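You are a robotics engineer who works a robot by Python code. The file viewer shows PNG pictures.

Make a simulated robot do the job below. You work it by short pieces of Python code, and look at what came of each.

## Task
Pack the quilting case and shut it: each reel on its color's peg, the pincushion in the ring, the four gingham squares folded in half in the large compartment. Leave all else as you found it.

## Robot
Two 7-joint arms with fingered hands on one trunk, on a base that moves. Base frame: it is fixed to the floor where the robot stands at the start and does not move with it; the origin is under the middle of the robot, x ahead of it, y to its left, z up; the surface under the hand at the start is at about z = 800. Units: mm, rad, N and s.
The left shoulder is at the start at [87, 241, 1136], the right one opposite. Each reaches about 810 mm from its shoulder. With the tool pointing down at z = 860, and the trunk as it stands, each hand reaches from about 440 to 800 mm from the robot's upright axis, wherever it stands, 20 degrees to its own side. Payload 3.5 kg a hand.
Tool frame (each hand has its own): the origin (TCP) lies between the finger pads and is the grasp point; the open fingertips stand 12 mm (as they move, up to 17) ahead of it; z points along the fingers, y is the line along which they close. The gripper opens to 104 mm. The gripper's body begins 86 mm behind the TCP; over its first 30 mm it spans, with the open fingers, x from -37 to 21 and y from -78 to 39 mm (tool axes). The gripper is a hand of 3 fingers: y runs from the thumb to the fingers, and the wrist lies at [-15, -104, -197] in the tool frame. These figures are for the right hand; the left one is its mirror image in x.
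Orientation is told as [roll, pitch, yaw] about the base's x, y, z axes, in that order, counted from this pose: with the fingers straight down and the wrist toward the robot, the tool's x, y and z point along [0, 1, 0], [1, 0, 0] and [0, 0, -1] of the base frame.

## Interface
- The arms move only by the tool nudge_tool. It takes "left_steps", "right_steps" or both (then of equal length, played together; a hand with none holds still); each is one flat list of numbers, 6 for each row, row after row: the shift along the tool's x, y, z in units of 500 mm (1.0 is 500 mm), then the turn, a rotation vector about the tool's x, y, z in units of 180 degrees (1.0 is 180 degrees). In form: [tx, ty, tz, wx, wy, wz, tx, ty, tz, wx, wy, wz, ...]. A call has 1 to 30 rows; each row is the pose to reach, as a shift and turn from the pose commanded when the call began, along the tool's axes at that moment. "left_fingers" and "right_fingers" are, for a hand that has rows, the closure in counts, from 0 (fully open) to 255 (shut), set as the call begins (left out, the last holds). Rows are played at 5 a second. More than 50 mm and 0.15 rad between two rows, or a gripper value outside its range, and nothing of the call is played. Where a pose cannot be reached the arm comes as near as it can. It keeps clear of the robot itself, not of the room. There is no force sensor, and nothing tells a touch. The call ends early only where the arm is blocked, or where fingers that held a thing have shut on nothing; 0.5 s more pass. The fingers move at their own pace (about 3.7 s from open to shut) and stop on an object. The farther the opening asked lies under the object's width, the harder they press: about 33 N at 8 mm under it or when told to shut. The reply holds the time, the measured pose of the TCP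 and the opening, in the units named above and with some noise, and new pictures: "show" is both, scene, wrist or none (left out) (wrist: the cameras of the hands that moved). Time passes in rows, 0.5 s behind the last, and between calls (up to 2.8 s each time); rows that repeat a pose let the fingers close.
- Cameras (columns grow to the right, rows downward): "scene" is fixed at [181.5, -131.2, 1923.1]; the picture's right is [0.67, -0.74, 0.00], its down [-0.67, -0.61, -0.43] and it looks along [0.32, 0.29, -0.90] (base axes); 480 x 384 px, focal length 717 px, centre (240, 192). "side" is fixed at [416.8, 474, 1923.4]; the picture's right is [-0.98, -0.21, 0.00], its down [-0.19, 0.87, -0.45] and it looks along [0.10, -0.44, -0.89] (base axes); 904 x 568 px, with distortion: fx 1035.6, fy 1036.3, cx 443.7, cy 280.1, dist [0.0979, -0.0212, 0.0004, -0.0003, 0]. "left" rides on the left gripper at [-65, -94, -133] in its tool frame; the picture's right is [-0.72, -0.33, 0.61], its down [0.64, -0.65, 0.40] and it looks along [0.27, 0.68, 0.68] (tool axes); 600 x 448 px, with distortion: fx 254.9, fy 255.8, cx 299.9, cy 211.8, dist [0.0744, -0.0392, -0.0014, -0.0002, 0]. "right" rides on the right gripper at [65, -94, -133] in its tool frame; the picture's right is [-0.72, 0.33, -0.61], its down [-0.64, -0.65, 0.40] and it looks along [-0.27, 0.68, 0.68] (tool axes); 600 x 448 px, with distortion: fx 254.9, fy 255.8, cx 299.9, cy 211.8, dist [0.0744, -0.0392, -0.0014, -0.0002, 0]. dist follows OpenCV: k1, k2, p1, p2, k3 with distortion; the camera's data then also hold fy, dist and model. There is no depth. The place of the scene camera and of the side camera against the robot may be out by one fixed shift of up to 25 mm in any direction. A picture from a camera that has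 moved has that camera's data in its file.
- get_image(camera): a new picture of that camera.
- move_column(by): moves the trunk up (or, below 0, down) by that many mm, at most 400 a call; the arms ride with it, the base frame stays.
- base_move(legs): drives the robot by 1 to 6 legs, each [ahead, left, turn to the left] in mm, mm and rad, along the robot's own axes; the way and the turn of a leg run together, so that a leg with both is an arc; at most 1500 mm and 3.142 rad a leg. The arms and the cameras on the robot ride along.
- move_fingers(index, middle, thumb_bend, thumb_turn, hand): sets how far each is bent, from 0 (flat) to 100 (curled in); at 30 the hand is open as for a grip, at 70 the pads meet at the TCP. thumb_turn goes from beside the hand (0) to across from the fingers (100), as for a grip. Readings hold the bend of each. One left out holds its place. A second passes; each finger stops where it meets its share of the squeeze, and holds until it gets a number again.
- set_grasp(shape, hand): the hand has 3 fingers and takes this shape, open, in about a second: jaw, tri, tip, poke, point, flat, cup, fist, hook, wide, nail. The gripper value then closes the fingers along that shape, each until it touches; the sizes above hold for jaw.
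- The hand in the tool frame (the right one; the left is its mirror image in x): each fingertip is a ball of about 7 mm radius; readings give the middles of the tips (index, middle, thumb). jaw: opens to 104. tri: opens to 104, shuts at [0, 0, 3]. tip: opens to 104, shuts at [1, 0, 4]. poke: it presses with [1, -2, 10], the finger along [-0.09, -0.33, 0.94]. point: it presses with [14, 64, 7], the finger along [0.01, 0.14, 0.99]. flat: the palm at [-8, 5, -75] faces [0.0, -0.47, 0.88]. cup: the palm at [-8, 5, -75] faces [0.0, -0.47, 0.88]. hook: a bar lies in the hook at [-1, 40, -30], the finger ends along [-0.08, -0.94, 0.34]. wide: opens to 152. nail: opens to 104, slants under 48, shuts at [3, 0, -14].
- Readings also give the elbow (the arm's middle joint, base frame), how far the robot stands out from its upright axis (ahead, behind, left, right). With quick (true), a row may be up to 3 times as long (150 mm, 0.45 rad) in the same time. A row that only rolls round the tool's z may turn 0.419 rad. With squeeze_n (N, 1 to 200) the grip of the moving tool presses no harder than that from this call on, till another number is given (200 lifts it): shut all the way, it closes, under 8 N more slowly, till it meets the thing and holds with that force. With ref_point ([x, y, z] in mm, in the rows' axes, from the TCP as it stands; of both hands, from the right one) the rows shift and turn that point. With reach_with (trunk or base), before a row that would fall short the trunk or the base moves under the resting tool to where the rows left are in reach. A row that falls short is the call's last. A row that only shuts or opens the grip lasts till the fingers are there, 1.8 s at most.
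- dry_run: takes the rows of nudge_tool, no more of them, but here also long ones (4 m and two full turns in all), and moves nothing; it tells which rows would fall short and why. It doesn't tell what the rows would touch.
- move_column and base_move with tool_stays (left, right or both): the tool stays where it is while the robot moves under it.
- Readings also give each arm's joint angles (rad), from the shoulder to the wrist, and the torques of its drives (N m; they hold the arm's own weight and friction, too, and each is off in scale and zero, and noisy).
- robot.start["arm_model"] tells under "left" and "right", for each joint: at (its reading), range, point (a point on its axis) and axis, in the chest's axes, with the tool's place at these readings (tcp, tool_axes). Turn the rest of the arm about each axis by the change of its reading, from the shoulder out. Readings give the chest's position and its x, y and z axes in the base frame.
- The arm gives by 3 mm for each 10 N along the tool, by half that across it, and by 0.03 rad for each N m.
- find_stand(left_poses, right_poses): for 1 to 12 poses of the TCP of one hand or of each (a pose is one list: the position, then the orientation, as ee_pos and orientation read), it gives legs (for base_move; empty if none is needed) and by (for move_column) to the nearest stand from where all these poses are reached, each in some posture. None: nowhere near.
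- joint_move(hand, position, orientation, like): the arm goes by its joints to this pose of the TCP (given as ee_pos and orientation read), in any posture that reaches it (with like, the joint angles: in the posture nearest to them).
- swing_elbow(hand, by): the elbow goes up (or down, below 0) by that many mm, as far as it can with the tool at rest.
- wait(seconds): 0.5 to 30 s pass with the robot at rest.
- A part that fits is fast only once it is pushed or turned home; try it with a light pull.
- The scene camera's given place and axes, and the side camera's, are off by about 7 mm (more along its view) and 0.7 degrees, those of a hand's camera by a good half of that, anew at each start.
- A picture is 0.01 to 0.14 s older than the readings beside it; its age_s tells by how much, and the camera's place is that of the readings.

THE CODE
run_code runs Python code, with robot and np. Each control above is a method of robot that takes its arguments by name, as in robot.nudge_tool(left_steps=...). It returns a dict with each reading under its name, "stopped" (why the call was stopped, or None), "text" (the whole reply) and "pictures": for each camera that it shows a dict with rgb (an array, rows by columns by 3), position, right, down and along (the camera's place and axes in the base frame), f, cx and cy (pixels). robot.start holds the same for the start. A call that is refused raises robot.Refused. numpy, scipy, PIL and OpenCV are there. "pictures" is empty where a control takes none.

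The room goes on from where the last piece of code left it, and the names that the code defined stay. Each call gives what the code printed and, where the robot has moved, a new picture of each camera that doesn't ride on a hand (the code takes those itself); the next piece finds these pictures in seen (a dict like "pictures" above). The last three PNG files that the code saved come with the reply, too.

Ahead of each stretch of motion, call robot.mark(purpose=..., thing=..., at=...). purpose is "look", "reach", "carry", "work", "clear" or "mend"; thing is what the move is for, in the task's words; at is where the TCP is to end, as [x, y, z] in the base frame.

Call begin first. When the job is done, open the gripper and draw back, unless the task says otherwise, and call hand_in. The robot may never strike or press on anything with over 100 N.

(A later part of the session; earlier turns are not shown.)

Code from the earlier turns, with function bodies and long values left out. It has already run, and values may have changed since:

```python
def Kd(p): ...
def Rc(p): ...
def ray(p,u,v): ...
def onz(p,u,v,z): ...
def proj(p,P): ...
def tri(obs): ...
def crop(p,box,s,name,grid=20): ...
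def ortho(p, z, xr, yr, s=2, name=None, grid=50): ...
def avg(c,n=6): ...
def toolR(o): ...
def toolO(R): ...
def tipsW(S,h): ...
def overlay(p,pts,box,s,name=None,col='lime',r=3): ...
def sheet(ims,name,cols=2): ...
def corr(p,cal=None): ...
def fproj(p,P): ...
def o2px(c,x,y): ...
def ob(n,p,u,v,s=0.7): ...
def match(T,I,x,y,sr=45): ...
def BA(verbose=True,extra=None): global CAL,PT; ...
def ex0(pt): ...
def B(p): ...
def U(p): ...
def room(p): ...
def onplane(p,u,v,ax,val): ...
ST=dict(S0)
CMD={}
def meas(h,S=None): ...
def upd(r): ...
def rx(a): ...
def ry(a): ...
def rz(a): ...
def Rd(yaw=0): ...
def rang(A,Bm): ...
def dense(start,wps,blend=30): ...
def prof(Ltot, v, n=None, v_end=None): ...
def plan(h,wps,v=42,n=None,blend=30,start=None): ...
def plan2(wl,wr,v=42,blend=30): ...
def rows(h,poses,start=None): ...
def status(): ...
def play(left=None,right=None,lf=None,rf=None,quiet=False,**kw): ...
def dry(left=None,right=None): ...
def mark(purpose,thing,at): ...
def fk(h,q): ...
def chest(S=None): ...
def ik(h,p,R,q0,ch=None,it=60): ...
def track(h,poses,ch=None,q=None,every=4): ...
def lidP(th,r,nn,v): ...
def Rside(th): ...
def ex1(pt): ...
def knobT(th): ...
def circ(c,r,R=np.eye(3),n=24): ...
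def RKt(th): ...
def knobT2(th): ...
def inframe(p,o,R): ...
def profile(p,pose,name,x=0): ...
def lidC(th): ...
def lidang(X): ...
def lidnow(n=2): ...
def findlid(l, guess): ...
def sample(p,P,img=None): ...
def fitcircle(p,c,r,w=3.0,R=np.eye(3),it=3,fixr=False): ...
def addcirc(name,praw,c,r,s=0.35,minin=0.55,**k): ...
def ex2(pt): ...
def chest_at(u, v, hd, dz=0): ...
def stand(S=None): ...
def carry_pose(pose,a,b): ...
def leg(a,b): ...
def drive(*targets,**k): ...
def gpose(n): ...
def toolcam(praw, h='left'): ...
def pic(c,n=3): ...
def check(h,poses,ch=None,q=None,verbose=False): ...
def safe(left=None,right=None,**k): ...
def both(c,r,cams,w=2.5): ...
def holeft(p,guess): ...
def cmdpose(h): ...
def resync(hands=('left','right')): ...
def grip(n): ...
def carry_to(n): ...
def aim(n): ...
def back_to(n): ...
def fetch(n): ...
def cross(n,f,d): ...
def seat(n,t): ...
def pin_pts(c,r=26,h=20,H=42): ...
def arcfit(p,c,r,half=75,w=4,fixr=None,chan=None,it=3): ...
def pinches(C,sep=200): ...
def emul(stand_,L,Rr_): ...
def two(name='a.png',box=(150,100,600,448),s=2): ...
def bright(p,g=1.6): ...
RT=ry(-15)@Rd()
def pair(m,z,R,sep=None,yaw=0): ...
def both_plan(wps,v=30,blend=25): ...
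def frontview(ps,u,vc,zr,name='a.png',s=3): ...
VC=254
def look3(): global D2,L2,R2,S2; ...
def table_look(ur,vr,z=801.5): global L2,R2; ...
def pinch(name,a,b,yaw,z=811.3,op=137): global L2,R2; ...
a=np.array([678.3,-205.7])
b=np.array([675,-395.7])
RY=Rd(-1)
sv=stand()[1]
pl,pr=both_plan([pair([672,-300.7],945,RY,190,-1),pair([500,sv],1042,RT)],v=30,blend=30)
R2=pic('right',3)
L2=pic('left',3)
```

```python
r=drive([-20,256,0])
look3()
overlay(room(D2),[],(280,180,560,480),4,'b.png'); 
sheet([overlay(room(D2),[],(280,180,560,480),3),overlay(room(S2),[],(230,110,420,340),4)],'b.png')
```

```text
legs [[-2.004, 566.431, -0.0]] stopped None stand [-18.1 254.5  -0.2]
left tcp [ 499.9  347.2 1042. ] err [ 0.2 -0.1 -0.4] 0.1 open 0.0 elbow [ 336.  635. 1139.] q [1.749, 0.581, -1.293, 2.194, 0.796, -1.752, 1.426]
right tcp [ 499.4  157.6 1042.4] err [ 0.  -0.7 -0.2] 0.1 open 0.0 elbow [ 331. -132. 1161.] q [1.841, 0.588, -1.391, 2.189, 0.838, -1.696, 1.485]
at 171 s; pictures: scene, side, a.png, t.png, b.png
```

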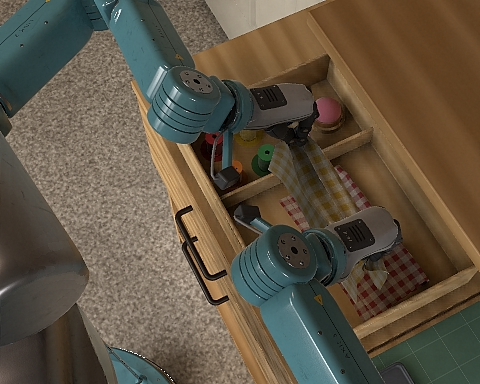

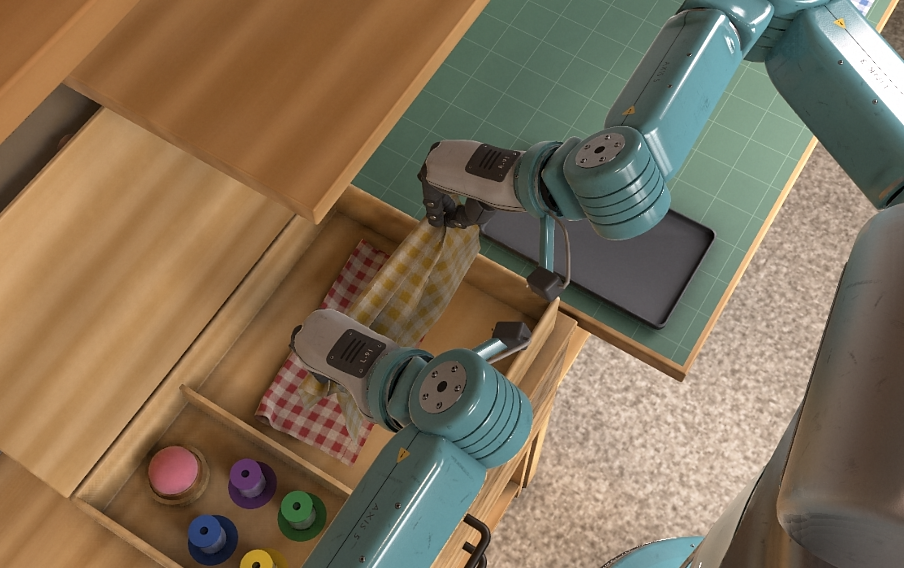

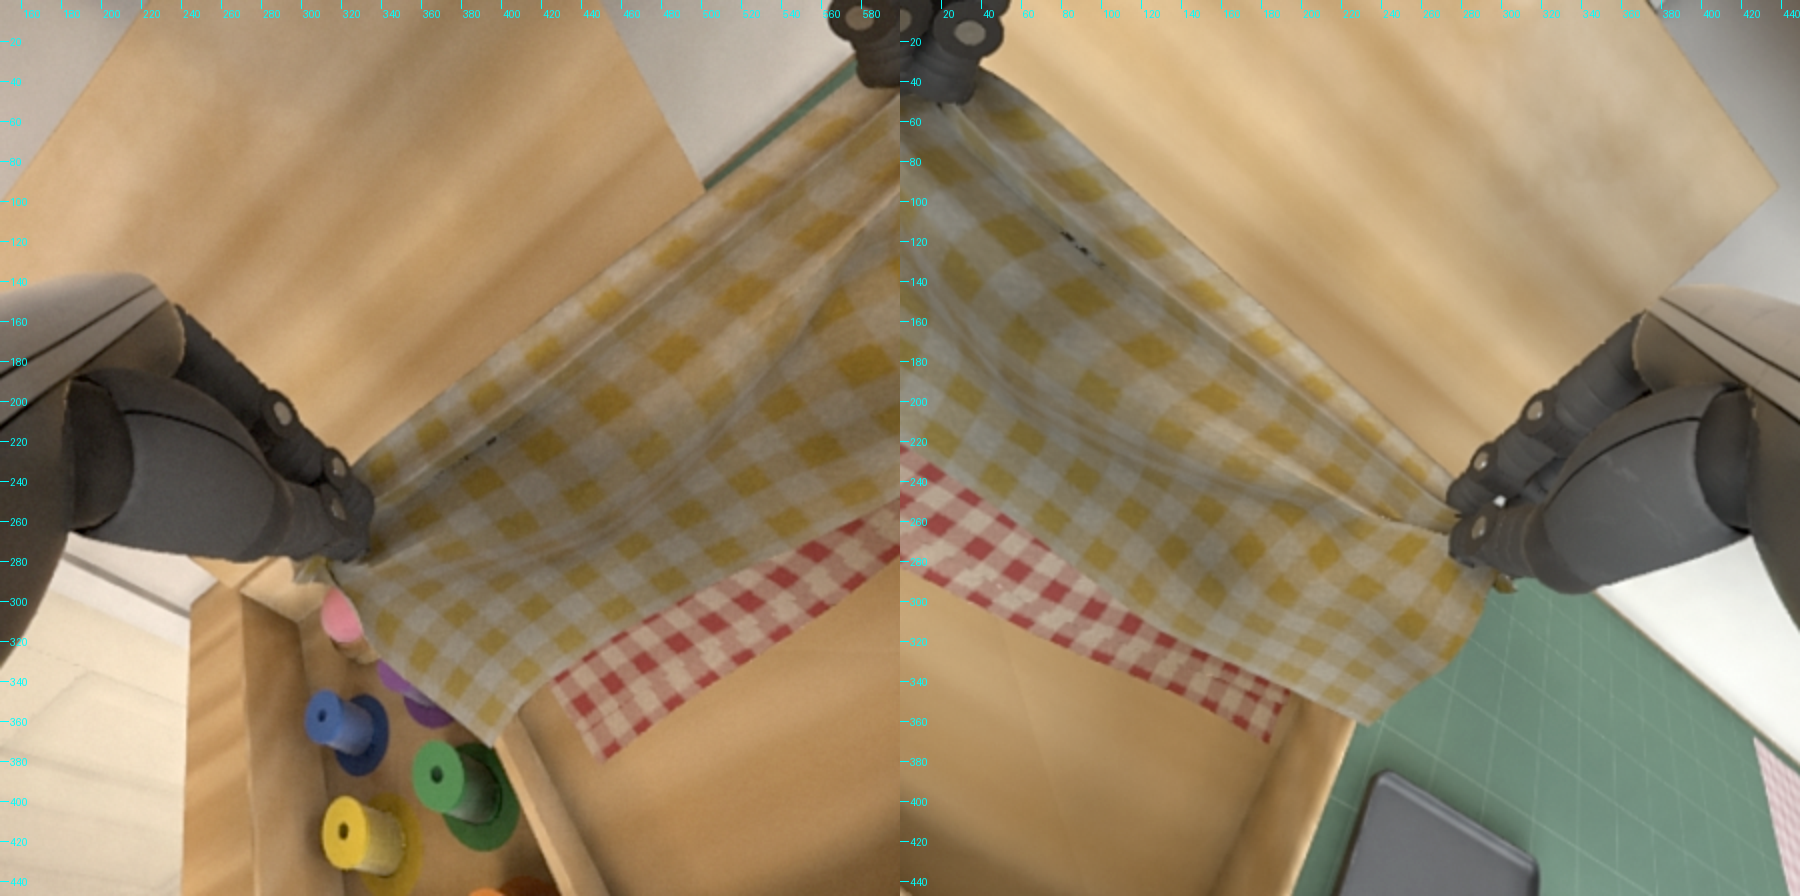

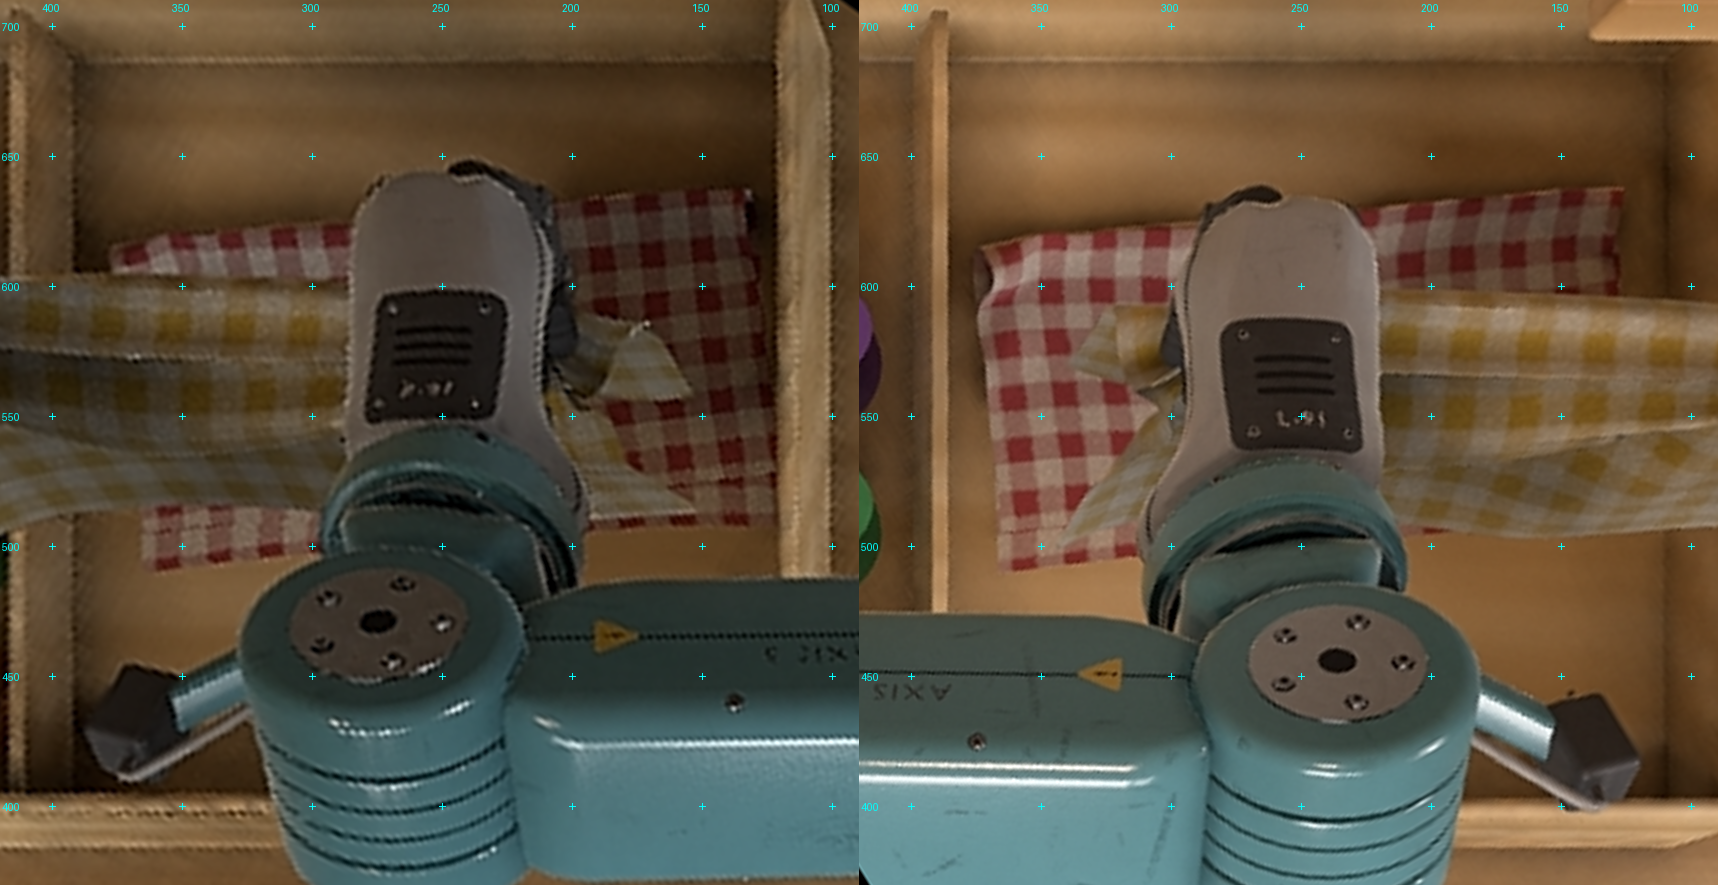

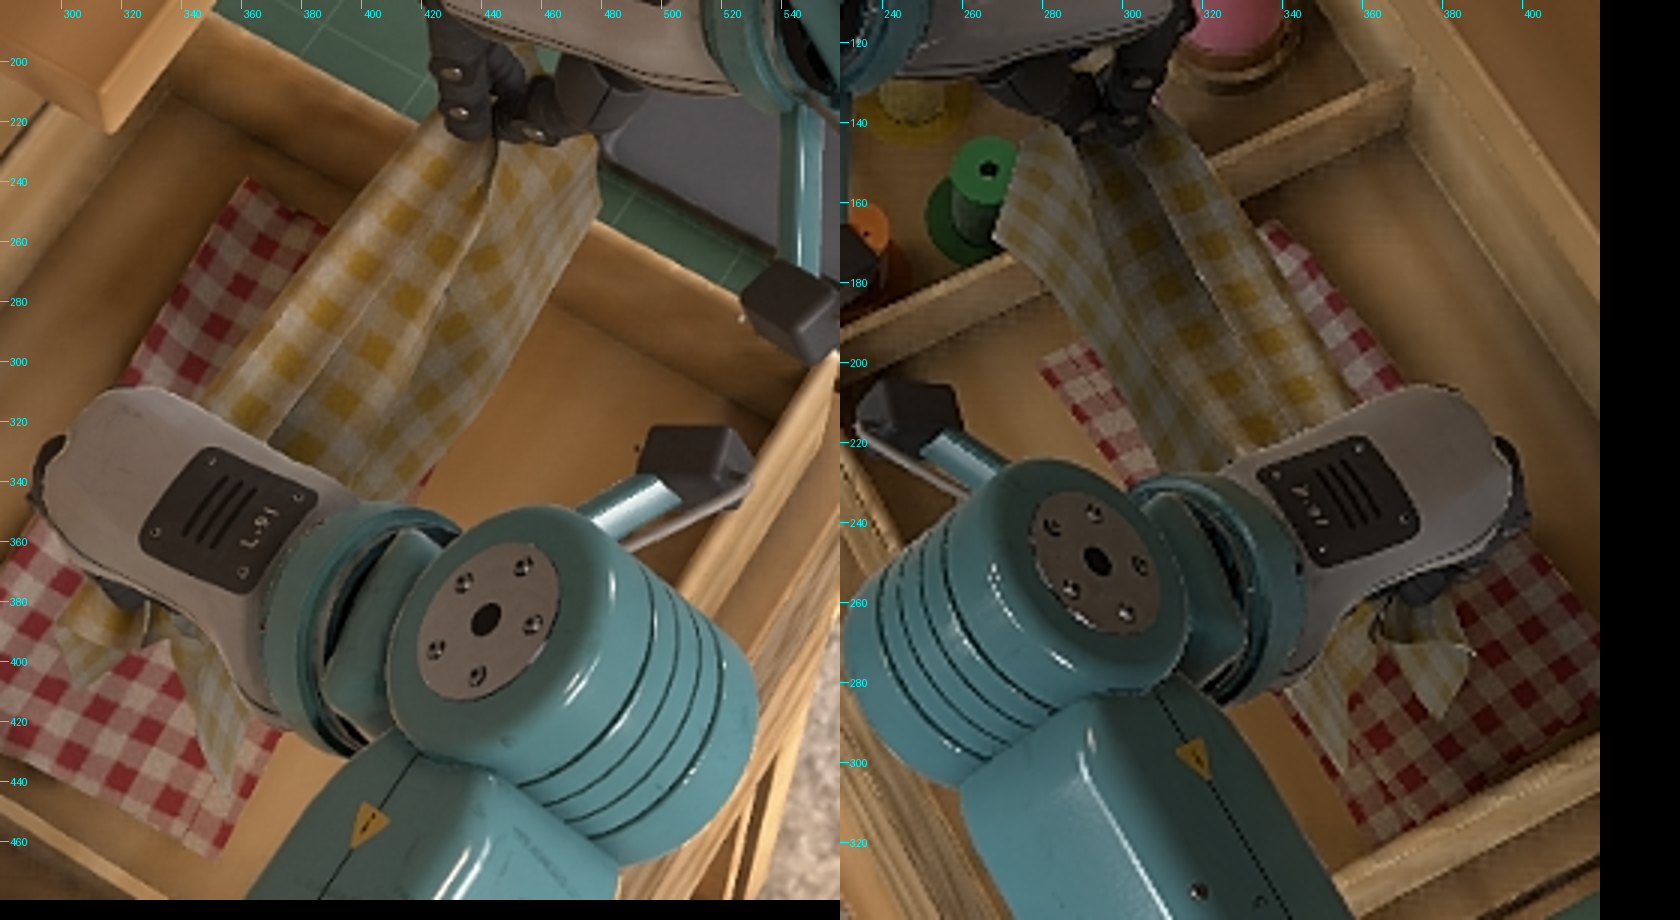

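```python
l,r_,d_,s_=room(L2),room(R2),room(D2),room(S2)
print('near left',tri([(l,395,372),(d_,356,442),(s_,268,169)]))
print('near right',tri([(r_,235,362),(s_,355.5,302),(d_,479,249)]))
for z in (915,930,945): print(z,'far left',onz(d_,304,409,z),'far right',onz(s_,379,289,z))
```

```text
near left (array([469.181, 368.638, 934.538]), [array([-0.1, -1.3]), array([0.6, 0.7]), array([ 0. , -0.2])])
near right (array([475.864, 126.799, 942.727]), [array([-0.9, -1.6]), array([-0.4,  0.5]), array([ 0.4, -0.9])])
915 far left [538.477 363.052 915.   ] far right [524.321 133.736 915.   ]
930 far left [533.795 366.366 930.   ] far right [519.491 130.736 930.   ]
945 far left [529.114 369.68  945.   ] far right [514.661 127.737 945.   ]
at 171 s; pictures: none, as the robot has not moved
```

```python
VC=255
mark('carry','yellow gingham square',[572,VC,829])
pl,pr=both_plan([pair([440,VC],990,RT),pair([433,VC],922,RT),pair([473,VC],897,RT),pair([572,VC],829,RT)],v=22,blend=12)
print(np.array([p for p,R in pl]).round().tolist())
safe(pl,pr)
look3()
```

```text
[[494.0, 348.0, 1038.0], [482.0, 348.0, 1026.0], [466.0, 349.0, 1013.0], [450.0, 350.0, 999.0], [439.0, 350.0, 982.0], [437.0, 350.0, 962.0], [435.0, 350.0, 941.0], [437.0, 350.0, 922.0], [452.0, 350.0, 910.0], [470.0, 350.0, 899.0], [487.0, 350.0, 887.0], [505.0, 350.0, 875.0], [522.0, 350.0, 863.0], [539.0, 350.0, 852.0], [556.0, 350.0, 840.0], [568.0, 350.0, 832.0], [572.0, 350.0, 829.0]]
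left tcp [571.8 351.1 828.4] err [-0.2  1.1 -0.6] 0.3 open 0.0 elbow [ 326.  624. 1042.] q [1.419, 0.539, -1.623, 1.822, 0.312, -1.288, 1.529]
right tcp [571.9 160.6 828.4] err [-0.1  0.6 -0.6] 0.3 open 0.0 elbow [ 332. -111. 1059.] q [1.497, 0.513, -1.723, 1.81, 0.337, -1.265, 1.602]
at 175 s; pictures: scene, side, a.png, t.png
```

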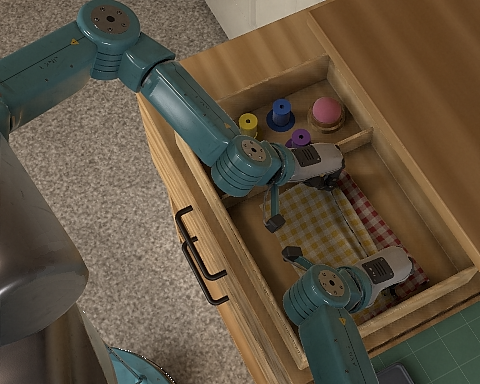

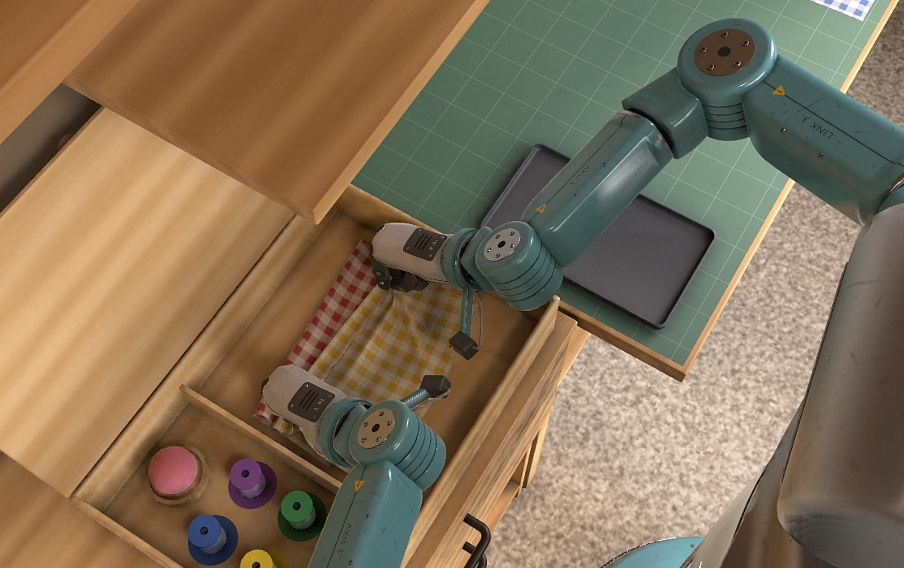

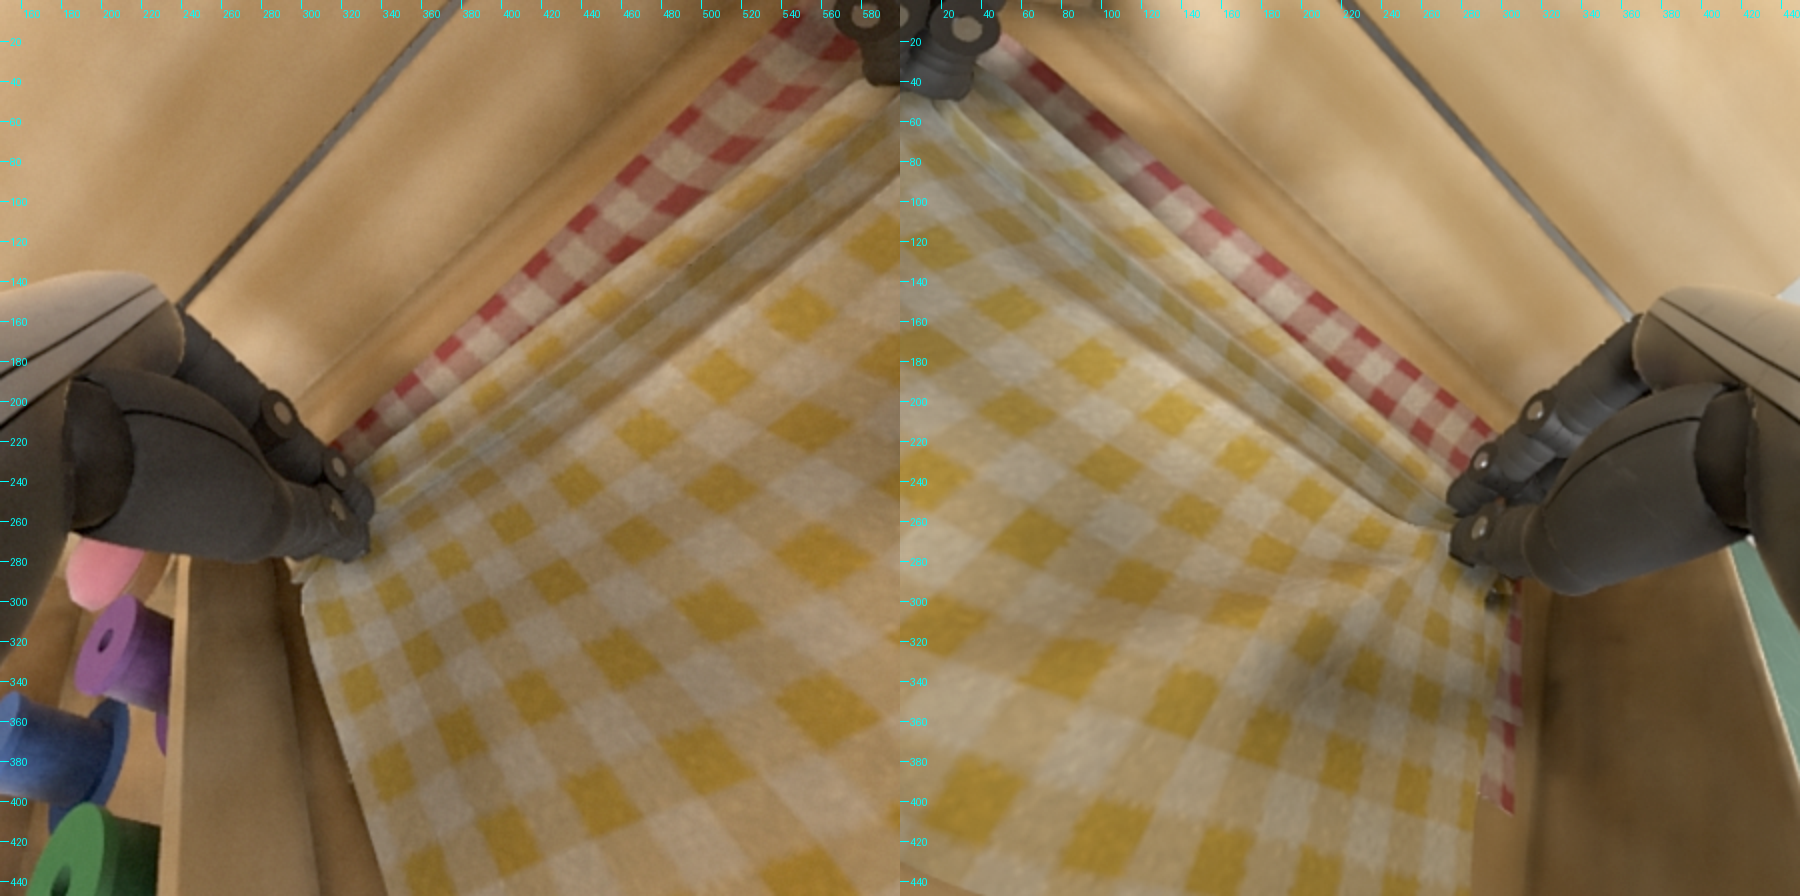

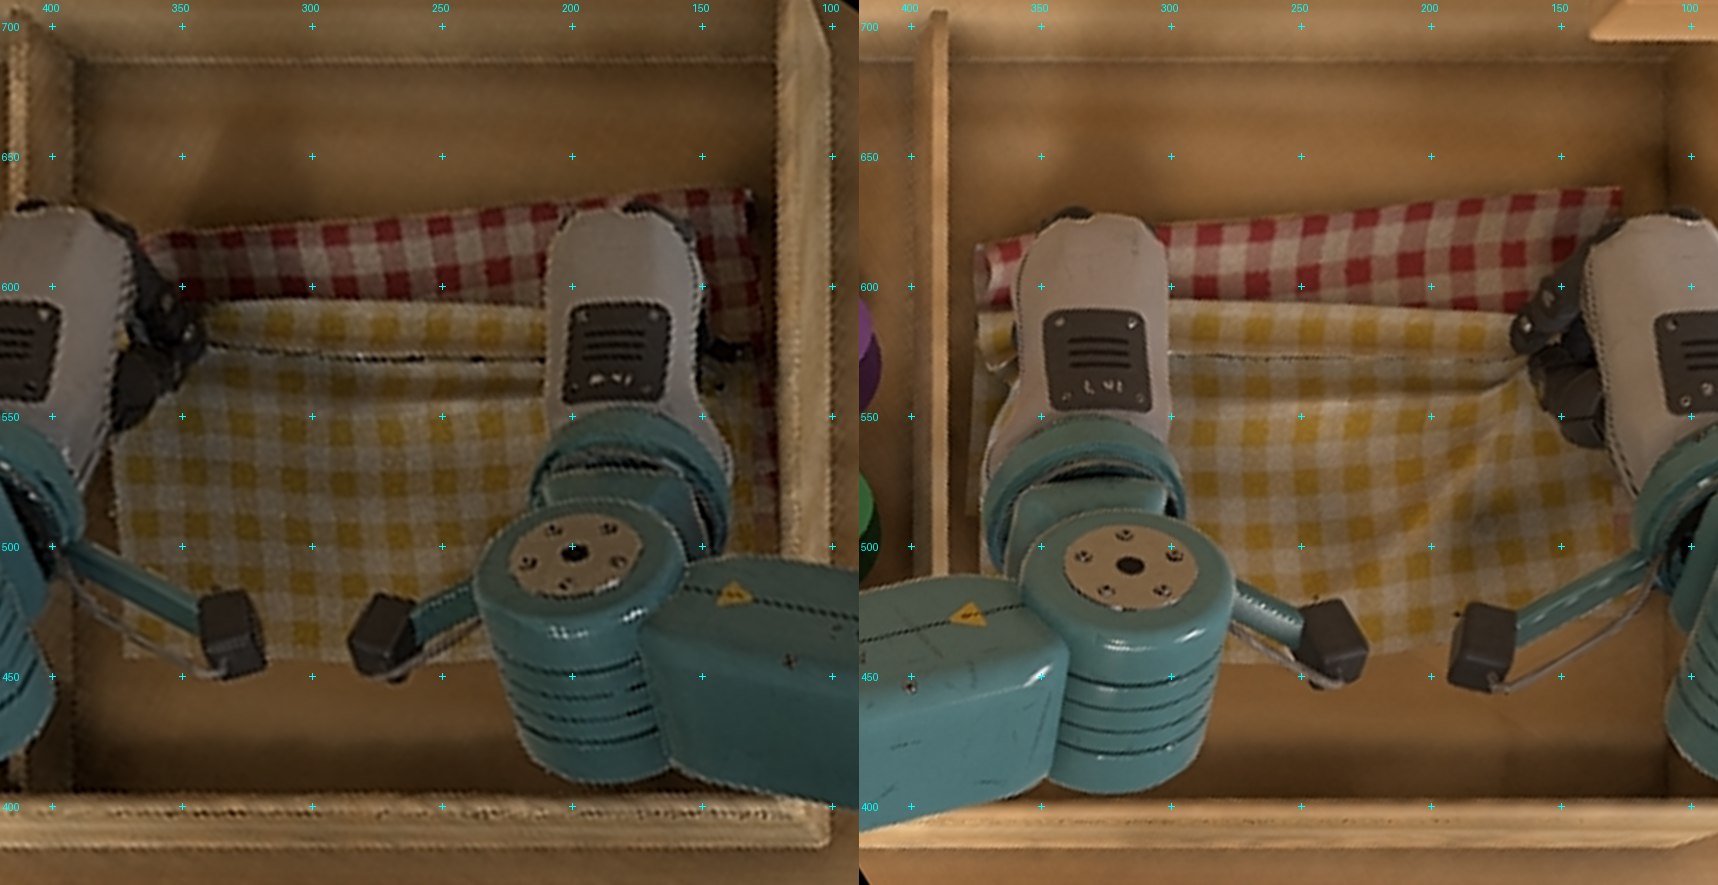

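```python
D2=pic('side',8);S2=pic('scene',8);R2=pic('right',4);L2=pic('left',4)
sheet([overlay(bright(room(D2),1.4),[],(250,380,390,500),7),overlay(bright(room(S2),1.6),[],(340,240,440,335),9)],'a.png')
sheet([overlay(bright(room(L2),1.6),[],(270,250,400,448),5),overlay(bright(room(R2),1.6),[],(220,250,350,448),5)],'b.png')
ortho(bright(room(D2),1.4),809,(430,650),(300,410),6,'c.png',grid=10)
```

```text
at 175 s; pictures: a.png, b.png, c.png
```

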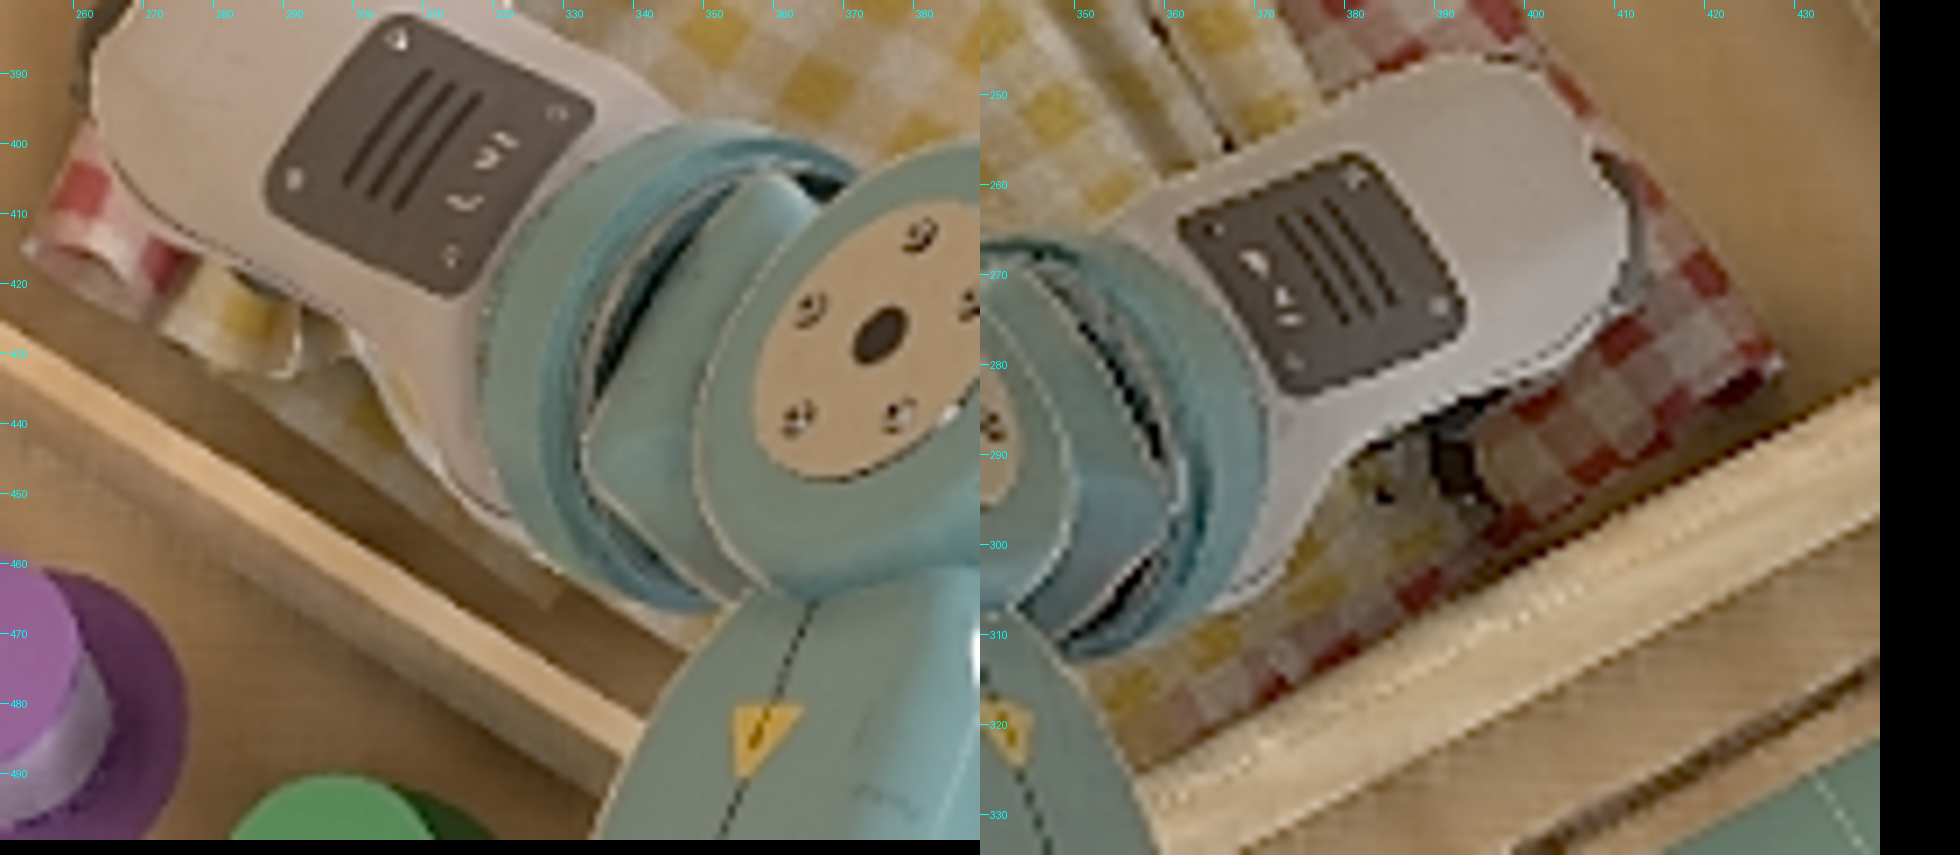

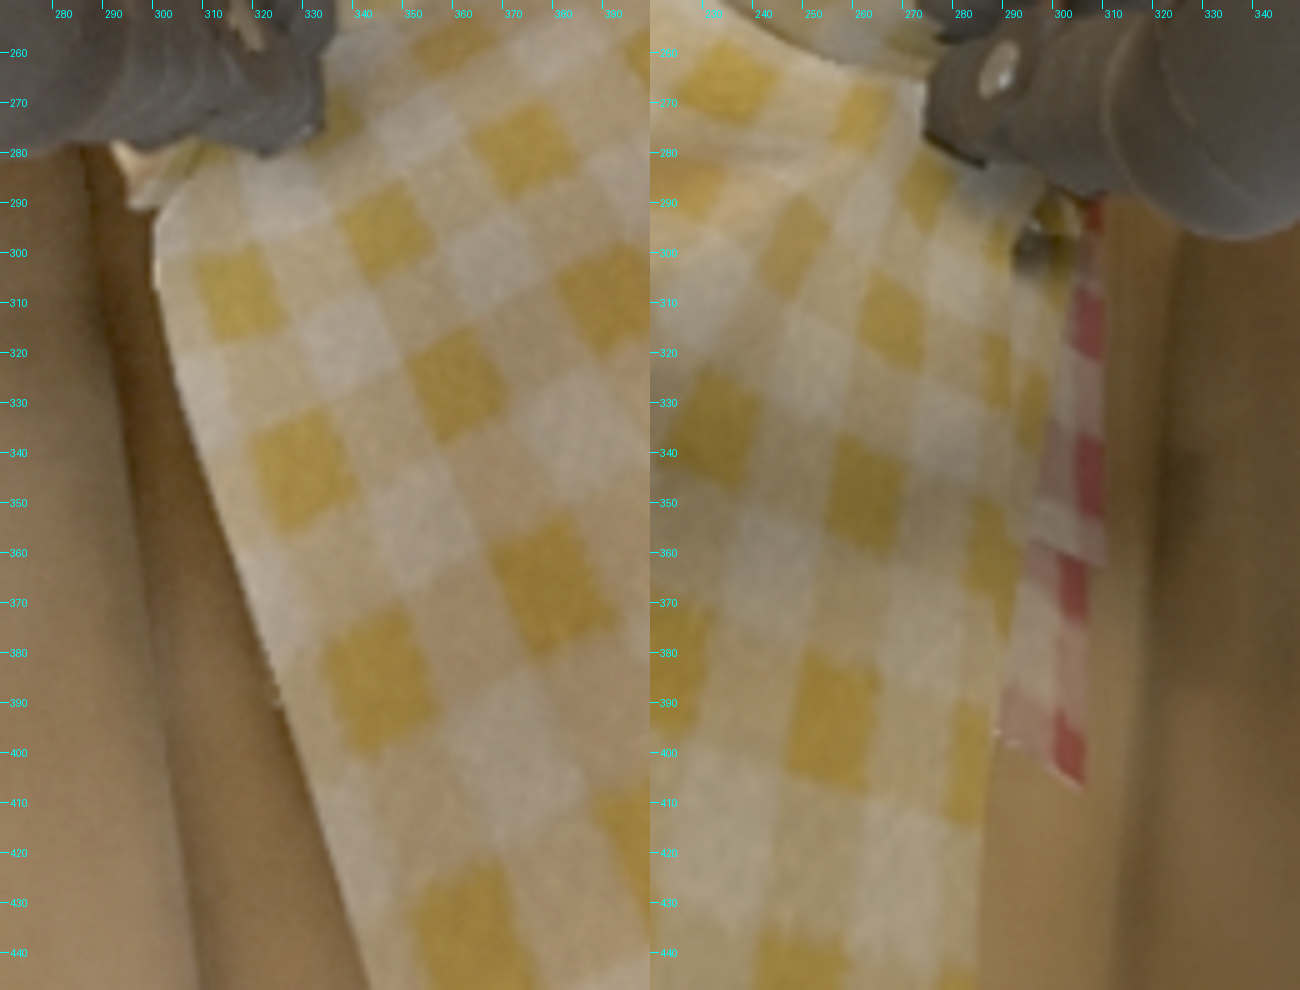

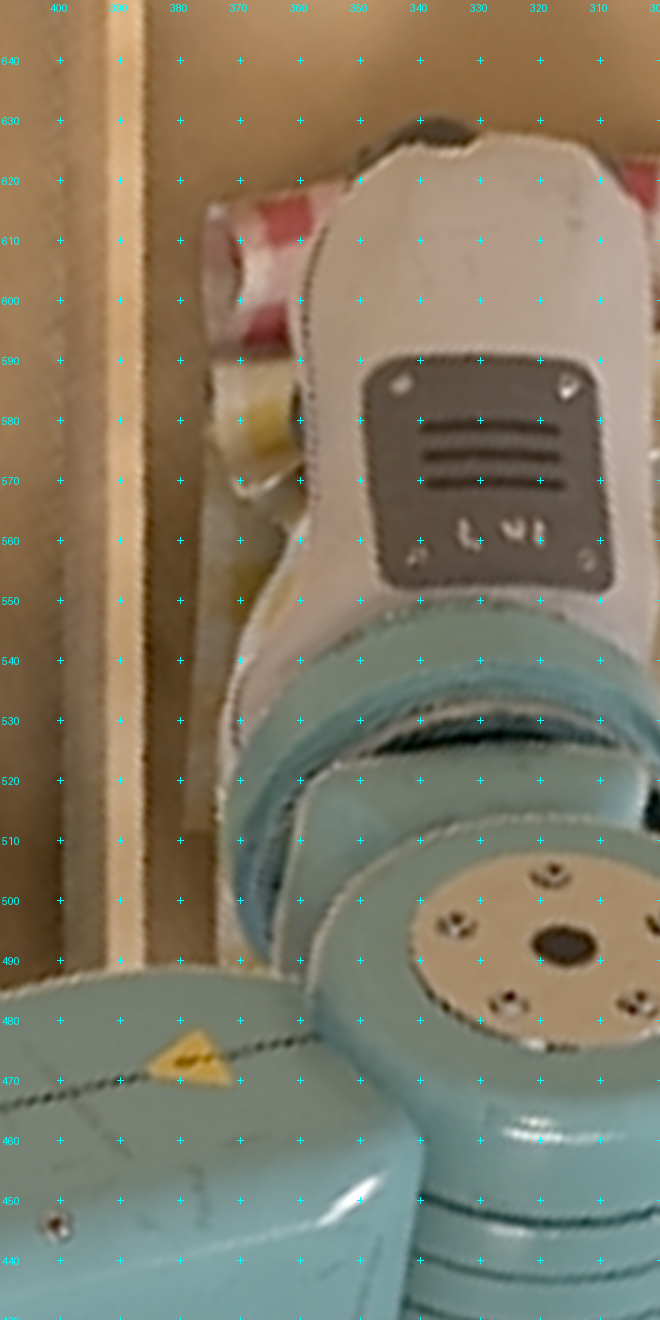

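```python
status()
look3()
```

```text
left tcp [571.8 351.1 828.4] err [-0.2  1.1 -0.6] 0.3 open 0.0 elbow [ 326.  624. 1042.] q [1.419, 0.539, -1.623, 1.822, 0.312, -1.288, 1.529]
right tcp [571.9 160.6 828.4] err [-0.1  0.6 -0.6] 0.3 open 0.0 elbow [ 332. -111. 1059.] q [1.497, 0.513, -1.723, 1.81, 0.337, -1.265, 1.602]
at 175 s; pictures: a.png, t.png
```

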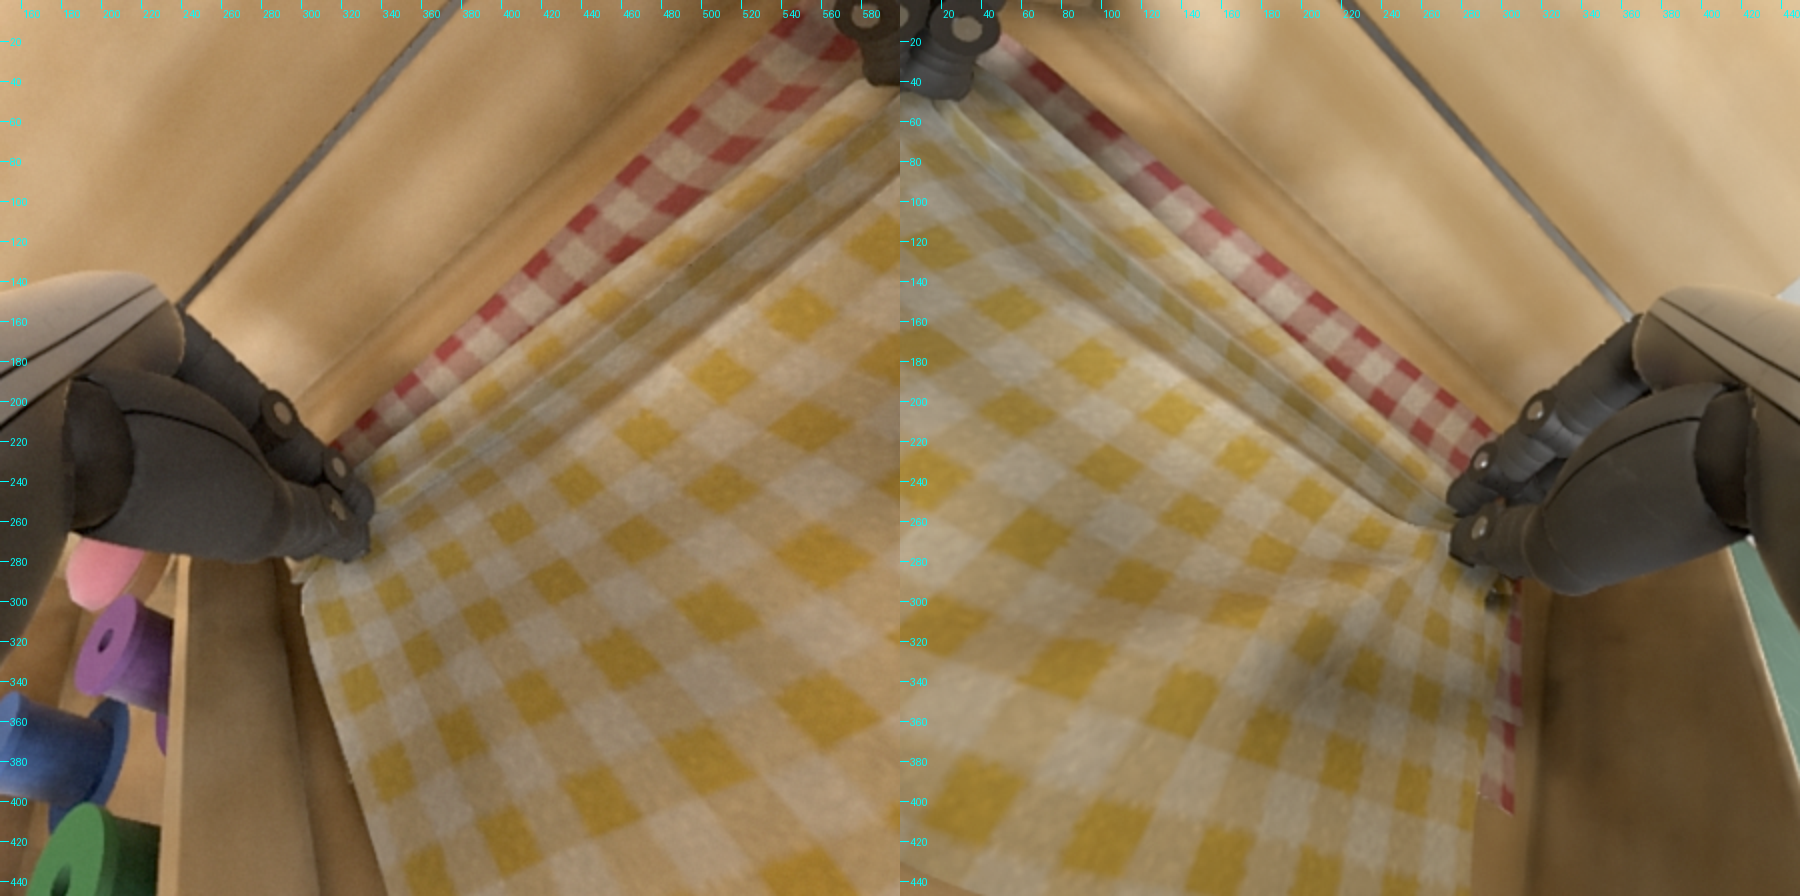

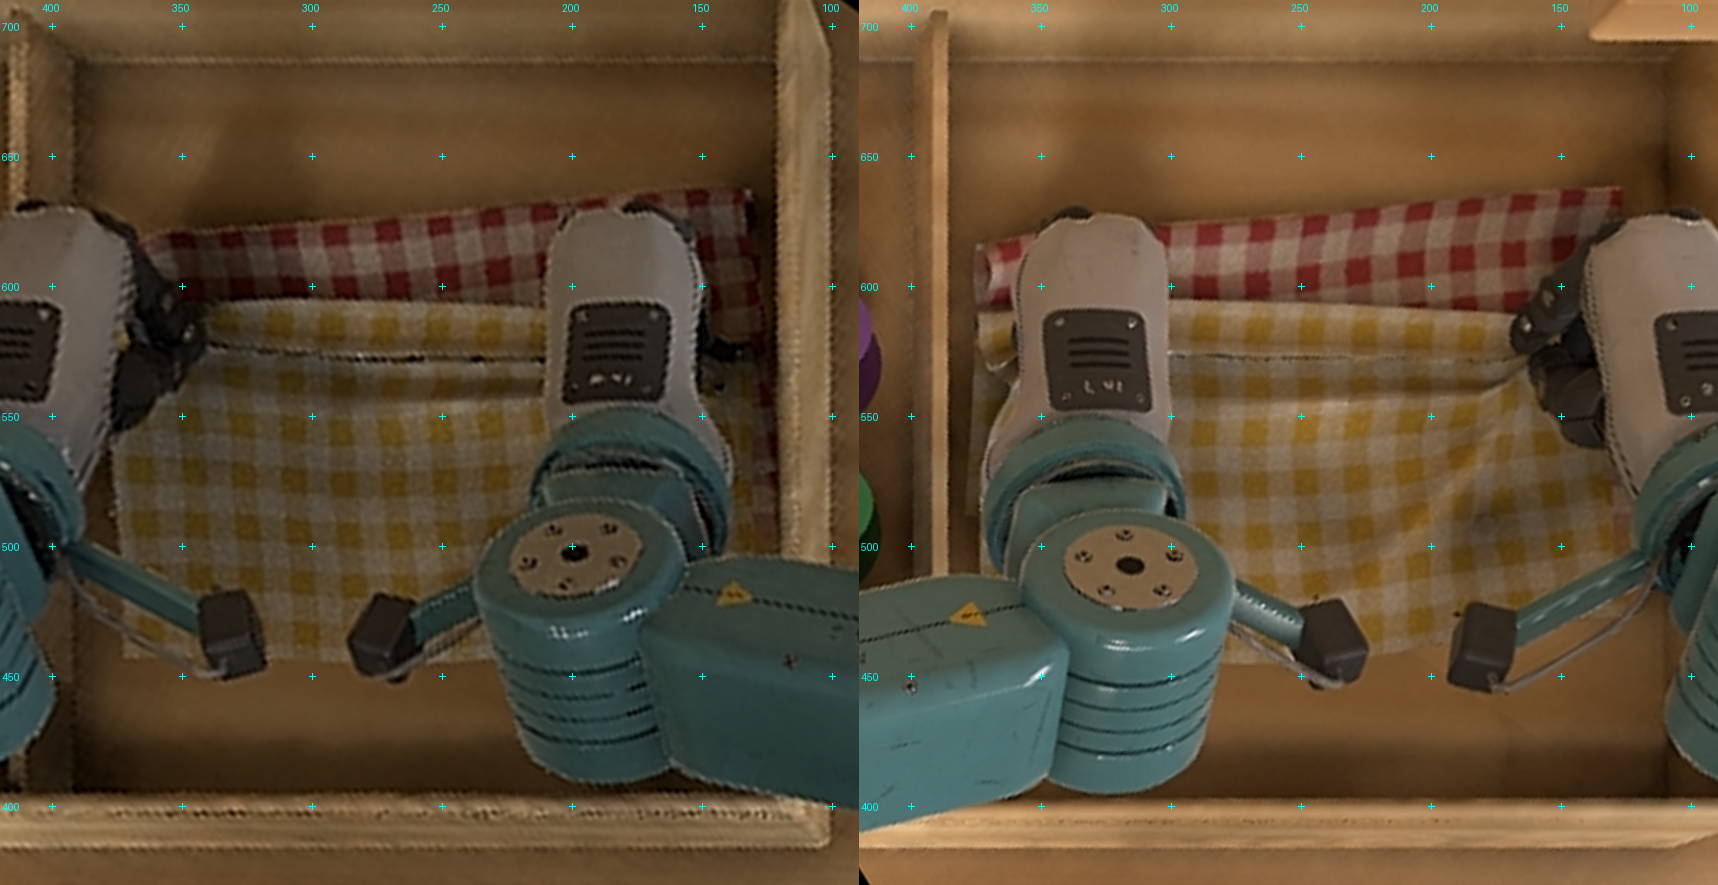

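```python
import time
def sim2d(path,c=13,n=11,Ln=112,Lf=108,pw=14,beta=0,mu=0.6,T=None,state=None,rec=None):
    # path: list of (t,u,z,tilt_deg); floor z=0, patch centre at (u,z); tilt>0: far side of the patch raised
    g=9810.;EI=g*c**3;dt=2.0e-4;EA=6e7
    P=np.array(path,float)
    def clamp(t):
        u,z,a=[np.interp(t,P[:,0],P[:,k]) for k in (1,2,3)];a=np.radians(a);b=np.radians(beta)
        e=np.array([np.cos(a),np.sin(a)]);H=np.array([u,z])
        dn=np.array([-np.cos(a+b),-np.sin(a+b)]);df=np.array([np.cos(a-b),np.sin(a-b)])
        return H-e*pw/2,dn,H+e*pw/2,df
    ds=np.array([Ln/n,Lf/n])[:,None]
    if state is None:
        a,dn,b,df=clamp(P[0,0]);X=np.zeros((2,n+2,2))
        for k,(p,d) in enumerate(((a,dn),(b,df))):
            X[k,0]=p-d*ds[k];X[k,1]=p
            for i in range(2,n+2):
                w=min(1,(i-1)/3);dd=d*(1-w)+np.array([0,-1.])*w;X[k,i]=X[k,i-1]+dd/np.linalg.norm(dd)*ds[k]
        V=np.zeros_like(X)
    else: X,V=state[0].copy(),state[1].copy()
    m=ds[:,:,None]*np.ones((2,n+2,1));m[:,-1]*=0.6
    for t in np.arange(P[0,0],P[-1,0],dt):
        a,dn,b,df=clamp(t)
        X[0,1]=a;X[0,0]=a-dn*ds[0];X[1,1]=b;X[1,0]=b-df*ds[1]
        E=X[:,1:]-X[:,:-1];l=np.linalg.norm(E,axis=2);Tn=E/l[...,None]
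        F=np.zeros_like(X);F[...,1]-=m[...,0]*g
        f=(EA*(l-ds)/ds+2e4*((V[:,1:]-V[:,:-1])*Tn).sum(2)/ds)[...,None]*Tn;F[:,:-1]+=f;F[:,1:]-=f
        ang=np.arctan2(Tn[:,:-1,0]*Tn[:,1:,1]-Tn[:,:-1,1]*Tn[:,1:,0],(Tn[:,:-1]*Tn[:,1:]).sum(2))
        M=EI/ds*ang;N=np.stack([-Tn[...,1],Tn[...,0]],2)/l[...,None]
        f1=M[...,None]*N[:,:-1];f2=M[...,None]*N[:,1:]
        F[:,:-2]-=f1;F[:,1:-1]+=f1+f2;F[:,2:]-=f2
        pen=np.maximum(0,-X[...,1]);fn=np.maximum(0,m[...,0]*(1e5*pen-200*V[...,1]*(pen>0)))
        F[...,1]+=fn;F[...,0]-=mu*fn*np.tanh(V[...,0]/6)
        for k in (0,1):
            o=1-k;A=X[o,1:-1];Eo=E[o,1:];Q=X[k,2:]
            s=np.clip(((Q[:,None]-A[None])*Eo[None]).sum(2)/(l[o,1:]**2)[None],0,1)
            D=Q[:,None]-(A[None]+s[...,None]*Eo[None]);d=np.linalg.norm(D,axis=2);j=d.argmin(1);ii=np.arange(n);dm=d[ii,j];hit=dm<2.5
            if hit.any():
                ii=ii[hit];j=j[hit];nn=D[ii,j]/dm[hit,None];ss=s[ii,j][:,None]
                vr=V[k,2+ii]-(V[o,1+j]*(1-ss)+V[o,2+j]*ss);vn=(vr*nn).sum(1);fn2=np.maximum(0,ds[k]*(5e4*(2.5-dm[hit])-60*vn))
                tt=np.c_[-nn[:,1],nn[:,0]];ff=fn2[:,None]*nn-(mu*fn2*np.tanh((vr*tt).sum(1)/6))[:,None]*tt
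                np.add.at(F[k],2+ii,ff);np.add.at(F[o],1+j,-ff*(1-ss));np.add.at(F[o],2+j,-ff*ss)
        V+=dt*(F/m-8*V);V[:,:2]=0;X+=dt*V
    return X,V
t0=time.time()
for c in (10,13,16):
    s=sim2d([(0,495,150,15),(0.8,495,150,15)],c=c)
    print(c,'hang',(s[0][:,-1]-[495,150]).round(0).tolist())
    s=sim2d([(0,495,150,15),(0.2,495,105,15),(1.0,572,12,15),(1.1,572,12,15)],c=c,state=s)
    print('  laid',s[0][:,-1,0].round(0),'roll',s[0][1,:,0].max().round(0),time.time()-t0)
```

```text
10 hang [[-8.0, -115.0], [8.0, -107.0]]
  laid [490. 515.] roll 579.0 2.9403281211853027
13 hang [[-9.0, -115.0], [10.0, -107.0]]
  laid [477. 530.] roll 584.0 6.0223023891448975
16 hang [[-11.0, -114.0], [13.0, -106.0]]
  laid [463. 532.] roll 584.0 9.014069557189941
at 175 s; pictures: none, as the robot has not moved
```

```python
t0=time.time()
for kw in (dict(c=12,pw=30,Ln=103,Lf=97,n=10),dict(c=16,pw=24,Ln=106,Lf=100,n=10),dict(c=22,pw=14,Ln=110,Lf=104,n=10),dict(c=16,pw=14,Ln=110,Lf=104,n=5),dict(c=20,pw=20,Ln=108,Lf=102,n=5)):
    s=sim2d([(0,495,150,15),(0.8,495,150,15)],**kw)
    h=(s[0][:,-1]-[495,150]).round(0).tolist()
    s=sim2d([(0,495,150,15),(0.2,495,105,15),(1.0,572,12,15),(1.1,572,12,15)],state=s,**kw)
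    print(kw,'hang',h,'laid',s[0][:,-1,0].round(0),'roll',s[0][1,:,0].max().round(0),round(time.time()-t0))
```

```text
{'c': 12, 'pw': 30, 'Ln': 103, 'Lf': 97, 'n': 10} hang [[-16.0, -108.0], [18.0, -94.0]] laid [470. 516.] roll 586.0 2
{'c': 16, 'pw': 24, 'Ln': 106, 'Lf': 100, 'n': 10} hang [[-15.0, -110.0], [17.0, -97.0]] laid [456. 517.] roll 596.0 5
{'c': 22, 'pw': 14, 'Ln': 110, 'Lf': 104, 'n': 10} hang [[-15.0, -111.0], [19.0, -100.0]] laid [457. 520.] roll 597.0 8
{'c': 16, 'pw': 14, 'Ln': 110, 'Lf': 104, 'n': 5} hang [[-8.0, -113.0], [10.0, -103.0]] laid [487. 512.] roll 595.0 10
{'c': 20, 'pw': 20, 'Ln': 108, 'Lf': 102, 'n': 5} hang [[-14.0, -111.0], [16.0, -100.0]] laid [475. 517.] roll 598.0 12
at 175 s; pictures: none, as the robot has not moved
```

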